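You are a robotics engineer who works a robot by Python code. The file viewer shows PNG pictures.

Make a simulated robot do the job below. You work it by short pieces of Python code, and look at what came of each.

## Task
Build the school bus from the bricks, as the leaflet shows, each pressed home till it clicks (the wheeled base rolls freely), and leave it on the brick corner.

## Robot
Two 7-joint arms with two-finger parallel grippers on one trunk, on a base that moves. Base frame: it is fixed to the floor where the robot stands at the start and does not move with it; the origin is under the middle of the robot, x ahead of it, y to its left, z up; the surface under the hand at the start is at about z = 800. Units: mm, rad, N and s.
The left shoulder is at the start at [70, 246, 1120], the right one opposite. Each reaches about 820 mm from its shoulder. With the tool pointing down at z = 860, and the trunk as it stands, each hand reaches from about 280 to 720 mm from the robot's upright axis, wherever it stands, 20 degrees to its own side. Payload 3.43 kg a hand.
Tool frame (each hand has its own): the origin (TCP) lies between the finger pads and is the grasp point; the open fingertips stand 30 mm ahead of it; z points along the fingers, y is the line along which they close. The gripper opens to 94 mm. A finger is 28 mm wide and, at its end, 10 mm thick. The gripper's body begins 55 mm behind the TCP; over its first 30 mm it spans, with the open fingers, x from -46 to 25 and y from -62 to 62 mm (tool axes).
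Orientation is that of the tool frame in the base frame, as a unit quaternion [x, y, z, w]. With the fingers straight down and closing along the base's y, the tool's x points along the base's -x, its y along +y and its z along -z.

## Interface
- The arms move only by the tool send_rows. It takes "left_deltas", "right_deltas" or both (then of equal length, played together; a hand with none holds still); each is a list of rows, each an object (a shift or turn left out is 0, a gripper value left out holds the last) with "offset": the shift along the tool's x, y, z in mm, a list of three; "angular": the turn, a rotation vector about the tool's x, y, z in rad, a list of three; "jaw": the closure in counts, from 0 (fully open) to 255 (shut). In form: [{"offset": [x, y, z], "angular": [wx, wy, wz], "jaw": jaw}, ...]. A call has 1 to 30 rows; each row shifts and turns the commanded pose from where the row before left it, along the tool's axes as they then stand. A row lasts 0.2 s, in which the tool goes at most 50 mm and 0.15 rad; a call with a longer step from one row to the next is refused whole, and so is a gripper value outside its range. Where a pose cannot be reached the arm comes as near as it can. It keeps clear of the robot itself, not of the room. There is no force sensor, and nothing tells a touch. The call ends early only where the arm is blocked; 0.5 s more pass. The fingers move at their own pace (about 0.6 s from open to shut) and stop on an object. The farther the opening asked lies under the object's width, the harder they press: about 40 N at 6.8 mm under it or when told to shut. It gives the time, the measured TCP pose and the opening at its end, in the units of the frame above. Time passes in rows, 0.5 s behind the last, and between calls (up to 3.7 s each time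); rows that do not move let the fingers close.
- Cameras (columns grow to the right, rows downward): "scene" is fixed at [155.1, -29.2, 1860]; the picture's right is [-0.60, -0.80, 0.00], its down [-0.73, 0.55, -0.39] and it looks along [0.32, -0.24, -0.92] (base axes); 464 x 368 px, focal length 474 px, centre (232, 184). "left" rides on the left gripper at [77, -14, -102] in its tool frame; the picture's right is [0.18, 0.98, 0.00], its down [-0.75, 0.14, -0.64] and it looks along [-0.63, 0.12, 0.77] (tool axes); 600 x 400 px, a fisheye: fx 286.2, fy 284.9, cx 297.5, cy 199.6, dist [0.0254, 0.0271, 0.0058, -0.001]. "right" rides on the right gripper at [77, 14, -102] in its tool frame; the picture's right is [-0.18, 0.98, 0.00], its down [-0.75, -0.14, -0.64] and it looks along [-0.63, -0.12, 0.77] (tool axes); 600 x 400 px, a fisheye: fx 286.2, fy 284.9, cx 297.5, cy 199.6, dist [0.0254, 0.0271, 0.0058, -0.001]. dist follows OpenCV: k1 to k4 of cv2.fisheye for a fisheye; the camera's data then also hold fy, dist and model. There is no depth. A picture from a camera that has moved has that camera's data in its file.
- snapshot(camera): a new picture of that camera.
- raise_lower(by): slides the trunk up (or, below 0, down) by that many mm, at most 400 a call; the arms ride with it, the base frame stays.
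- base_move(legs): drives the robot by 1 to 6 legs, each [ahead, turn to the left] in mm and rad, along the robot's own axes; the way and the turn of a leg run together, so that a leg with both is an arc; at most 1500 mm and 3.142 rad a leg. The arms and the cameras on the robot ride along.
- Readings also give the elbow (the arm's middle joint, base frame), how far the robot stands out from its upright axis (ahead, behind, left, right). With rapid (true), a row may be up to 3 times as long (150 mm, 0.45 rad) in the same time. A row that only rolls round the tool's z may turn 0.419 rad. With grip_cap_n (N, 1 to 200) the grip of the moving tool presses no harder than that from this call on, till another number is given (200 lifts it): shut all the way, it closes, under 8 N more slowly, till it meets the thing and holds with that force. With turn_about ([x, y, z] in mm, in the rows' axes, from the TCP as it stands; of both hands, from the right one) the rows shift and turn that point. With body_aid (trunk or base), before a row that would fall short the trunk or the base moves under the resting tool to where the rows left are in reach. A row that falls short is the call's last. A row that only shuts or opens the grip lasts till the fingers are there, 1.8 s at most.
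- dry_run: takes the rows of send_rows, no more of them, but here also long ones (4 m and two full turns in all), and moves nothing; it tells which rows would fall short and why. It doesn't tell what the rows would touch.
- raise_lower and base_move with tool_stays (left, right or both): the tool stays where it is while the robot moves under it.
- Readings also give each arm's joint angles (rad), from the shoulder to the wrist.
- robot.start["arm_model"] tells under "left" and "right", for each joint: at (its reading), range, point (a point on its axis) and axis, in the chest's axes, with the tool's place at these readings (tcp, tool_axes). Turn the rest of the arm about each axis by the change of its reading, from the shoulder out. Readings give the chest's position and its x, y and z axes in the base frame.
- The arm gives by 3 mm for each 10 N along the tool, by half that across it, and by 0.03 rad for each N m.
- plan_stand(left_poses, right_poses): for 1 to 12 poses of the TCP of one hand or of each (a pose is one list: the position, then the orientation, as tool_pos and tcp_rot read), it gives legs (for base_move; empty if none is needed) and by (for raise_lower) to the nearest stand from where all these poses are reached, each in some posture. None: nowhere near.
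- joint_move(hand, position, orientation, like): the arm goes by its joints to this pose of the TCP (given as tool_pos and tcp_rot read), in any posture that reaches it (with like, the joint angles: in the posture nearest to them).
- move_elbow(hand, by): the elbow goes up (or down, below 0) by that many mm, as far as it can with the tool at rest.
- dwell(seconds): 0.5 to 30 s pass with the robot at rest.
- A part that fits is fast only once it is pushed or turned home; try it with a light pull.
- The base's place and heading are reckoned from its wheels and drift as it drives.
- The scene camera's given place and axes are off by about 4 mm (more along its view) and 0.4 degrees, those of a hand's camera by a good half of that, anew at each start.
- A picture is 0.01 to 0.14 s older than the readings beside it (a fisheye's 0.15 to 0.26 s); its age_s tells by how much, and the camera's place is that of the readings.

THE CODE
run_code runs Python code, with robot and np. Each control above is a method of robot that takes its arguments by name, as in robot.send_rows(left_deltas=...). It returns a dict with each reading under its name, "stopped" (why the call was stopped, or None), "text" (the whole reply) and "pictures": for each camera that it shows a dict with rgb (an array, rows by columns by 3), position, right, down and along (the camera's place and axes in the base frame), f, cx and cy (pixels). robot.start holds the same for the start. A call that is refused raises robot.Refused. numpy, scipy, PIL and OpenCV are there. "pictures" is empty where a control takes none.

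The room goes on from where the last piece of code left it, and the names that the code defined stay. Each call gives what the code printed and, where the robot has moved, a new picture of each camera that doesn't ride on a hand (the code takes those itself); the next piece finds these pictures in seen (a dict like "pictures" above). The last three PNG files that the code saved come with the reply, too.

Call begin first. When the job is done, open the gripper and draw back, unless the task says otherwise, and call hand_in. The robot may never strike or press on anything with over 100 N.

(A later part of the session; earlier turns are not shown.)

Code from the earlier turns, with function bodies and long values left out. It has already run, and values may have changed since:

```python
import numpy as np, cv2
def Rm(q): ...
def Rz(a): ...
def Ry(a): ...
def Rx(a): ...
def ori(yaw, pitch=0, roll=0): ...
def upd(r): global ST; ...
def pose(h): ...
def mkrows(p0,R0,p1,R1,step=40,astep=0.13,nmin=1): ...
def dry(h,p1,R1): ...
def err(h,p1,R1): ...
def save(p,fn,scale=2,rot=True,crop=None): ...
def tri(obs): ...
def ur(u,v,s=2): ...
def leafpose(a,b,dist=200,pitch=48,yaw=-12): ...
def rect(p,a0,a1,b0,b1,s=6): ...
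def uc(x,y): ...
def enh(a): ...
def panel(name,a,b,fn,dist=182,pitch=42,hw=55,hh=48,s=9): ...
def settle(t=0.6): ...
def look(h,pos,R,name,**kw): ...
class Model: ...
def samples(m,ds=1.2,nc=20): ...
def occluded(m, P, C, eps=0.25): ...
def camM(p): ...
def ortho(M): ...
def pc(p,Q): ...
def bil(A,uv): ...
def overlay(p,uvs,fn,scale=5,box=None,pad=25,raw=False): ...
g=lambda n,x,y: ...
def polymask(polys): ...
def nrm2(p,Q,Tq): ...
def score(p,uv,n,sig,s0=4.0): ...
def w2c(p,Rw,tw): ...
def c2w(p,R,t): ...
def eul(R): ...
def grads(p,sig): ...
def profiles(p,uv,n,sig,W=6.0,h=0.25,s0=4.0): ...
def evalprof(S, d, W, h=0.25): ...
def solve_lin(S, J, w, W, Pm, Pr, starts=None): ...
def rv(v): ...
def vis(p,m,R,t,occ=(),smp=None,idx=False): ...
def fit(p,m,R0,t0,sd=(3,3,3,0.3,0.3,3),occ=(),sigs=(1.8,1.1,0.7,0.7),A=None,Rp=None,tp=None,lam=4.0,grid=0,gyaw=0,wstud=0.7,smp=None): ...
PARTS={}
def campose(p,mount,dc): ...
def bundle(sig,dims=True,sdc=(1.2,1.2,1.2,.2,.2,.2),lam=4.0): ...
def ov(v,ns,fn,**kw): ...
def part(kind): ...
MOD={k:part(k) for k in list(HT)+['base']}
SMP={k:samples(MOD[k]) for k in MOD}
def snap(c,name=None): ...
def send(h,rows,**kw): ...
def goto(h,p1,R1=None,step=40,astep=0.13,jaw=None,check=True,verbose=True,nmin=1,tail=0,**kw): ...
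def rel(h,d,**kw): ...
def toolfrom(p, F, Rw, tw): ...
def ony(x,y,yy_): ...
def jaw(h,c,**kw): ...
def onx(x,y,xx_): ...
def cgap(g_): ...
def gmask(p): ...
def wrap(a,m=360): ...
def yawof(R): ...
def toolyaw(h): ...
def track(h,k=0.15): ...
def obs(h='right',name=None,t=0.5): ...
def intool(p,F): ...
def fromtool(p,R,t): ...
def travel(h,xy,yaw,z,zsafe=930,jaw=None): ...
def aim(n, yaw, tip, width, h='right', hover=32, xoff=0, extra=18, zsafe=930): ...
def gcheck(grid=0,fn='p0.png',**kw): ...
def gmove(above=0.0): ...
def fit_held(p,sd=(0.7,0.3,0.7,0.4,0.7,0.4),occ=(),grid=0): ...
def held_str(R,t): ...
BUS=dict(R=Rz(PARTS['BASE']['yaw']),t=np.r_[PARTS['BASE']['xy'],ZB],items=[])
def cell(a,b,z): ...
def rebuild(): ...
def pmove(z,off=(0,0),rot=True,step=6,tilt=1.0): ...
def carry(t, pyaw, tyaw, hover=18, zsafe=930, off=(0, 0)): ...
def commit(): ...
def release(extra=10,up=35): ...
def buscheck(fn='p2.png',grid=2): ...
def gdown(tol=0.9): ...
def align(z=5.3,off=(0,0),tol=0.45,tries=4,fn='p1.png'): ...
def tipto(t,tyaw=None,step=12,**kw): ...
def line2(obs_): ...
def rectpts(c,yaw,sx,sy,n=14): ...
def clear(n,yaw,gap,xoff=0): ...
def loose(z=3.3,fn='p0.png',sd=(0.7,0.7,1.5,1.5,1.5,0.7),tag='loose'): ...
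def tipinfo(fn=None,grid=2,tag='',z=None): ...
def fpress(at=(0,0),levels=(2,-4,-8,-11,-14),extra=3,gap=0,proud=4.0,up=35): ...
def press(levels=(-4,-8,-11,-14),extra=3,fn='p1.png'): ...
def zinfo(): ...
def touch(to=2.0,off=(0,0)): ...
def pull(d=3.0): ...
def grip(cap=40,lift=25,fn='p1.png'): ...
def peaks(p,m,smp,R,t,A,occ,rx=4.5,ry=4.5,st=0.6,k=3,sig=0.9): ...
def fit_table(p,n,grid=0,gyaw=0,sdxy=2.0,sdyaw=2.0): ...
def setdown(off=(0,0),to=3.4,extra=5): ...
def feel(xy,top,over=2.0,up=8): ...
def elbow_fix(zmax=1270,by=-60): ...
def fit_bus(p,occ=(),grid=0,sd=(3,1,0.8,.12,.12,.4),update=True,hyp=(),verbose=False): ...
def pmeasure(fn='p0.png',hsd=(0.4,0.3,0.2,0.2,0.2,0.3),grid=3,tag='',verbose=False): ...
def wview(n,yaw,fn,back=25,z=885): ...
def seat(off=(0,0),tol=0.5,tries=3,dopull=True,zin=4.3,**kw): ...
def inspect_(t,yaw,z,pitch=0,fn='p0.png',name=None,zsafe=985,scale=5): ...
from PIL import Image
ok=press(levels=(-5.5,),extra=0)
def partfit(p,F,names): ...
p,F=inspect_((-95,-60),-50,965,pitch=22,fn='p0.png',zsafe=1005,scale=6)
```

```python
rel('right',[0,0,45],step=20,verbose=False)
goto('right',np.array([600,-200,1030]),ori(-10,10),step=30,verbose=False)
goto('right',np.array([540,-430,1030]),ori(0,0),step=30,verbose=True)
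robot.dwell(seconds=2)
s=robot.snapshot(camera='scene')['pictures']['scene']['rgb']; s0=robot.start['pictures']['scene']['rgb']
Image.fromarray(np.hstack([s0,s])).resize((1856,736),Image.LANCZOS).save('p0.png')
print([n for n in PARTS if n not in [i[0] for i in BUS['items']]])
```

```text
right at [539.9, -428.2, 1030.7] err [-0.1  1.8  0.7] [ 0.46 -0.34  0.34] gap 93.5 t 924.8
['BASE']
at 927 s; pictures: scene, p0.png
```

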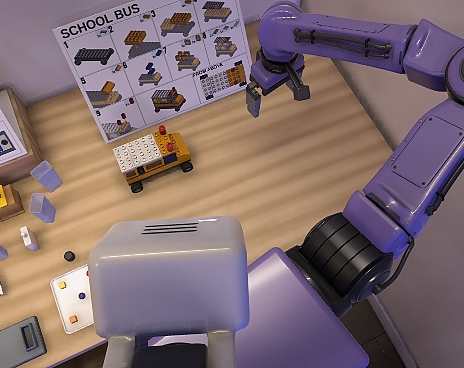

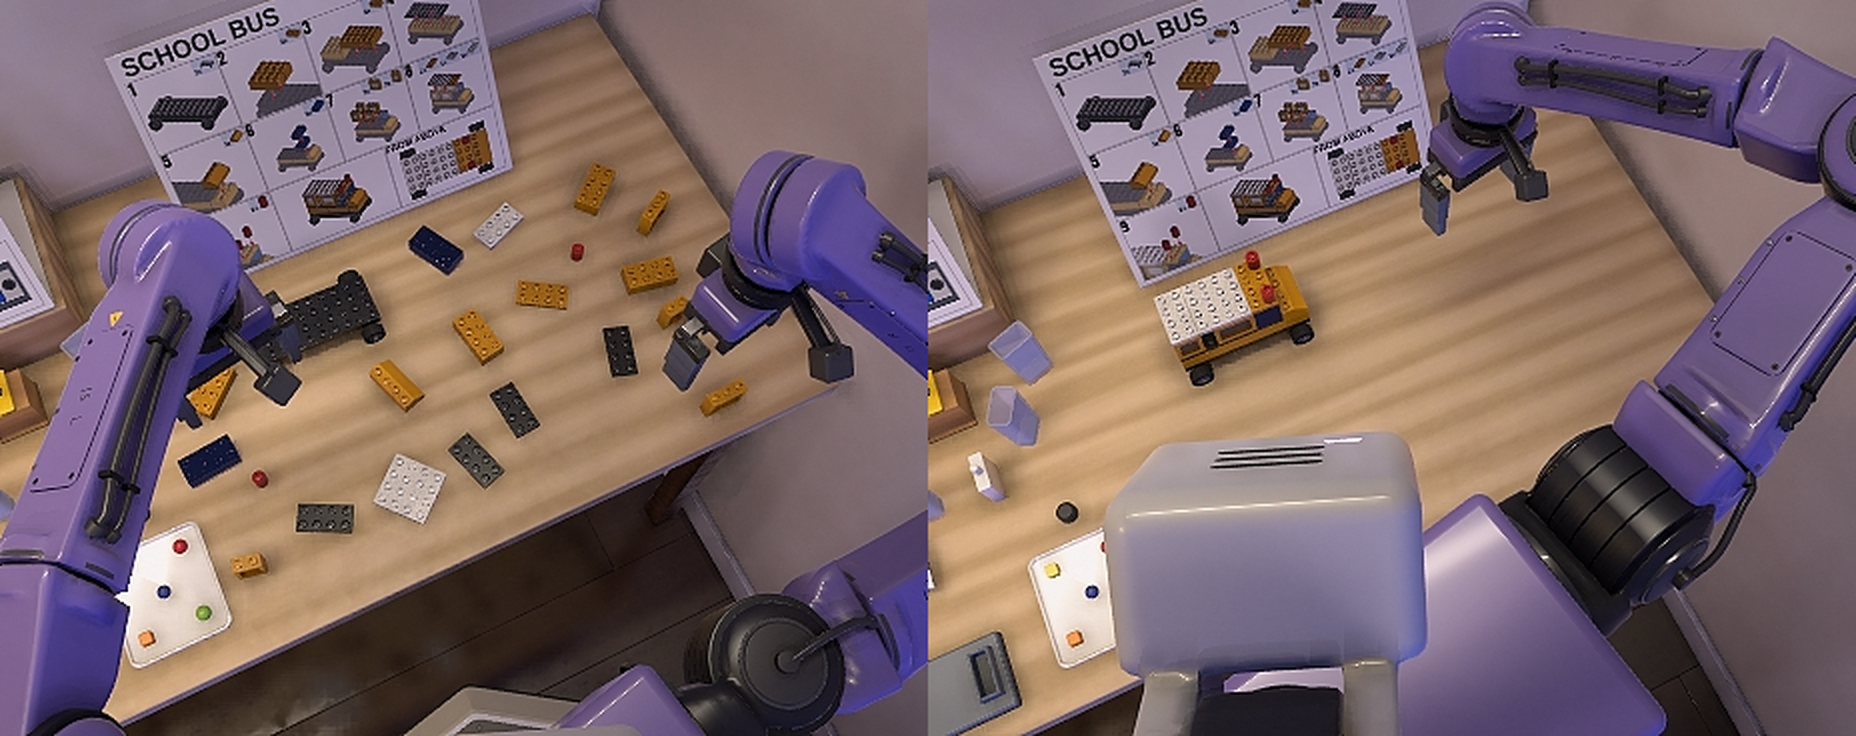

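Request:
hand_in()

```text
Handed in.
```

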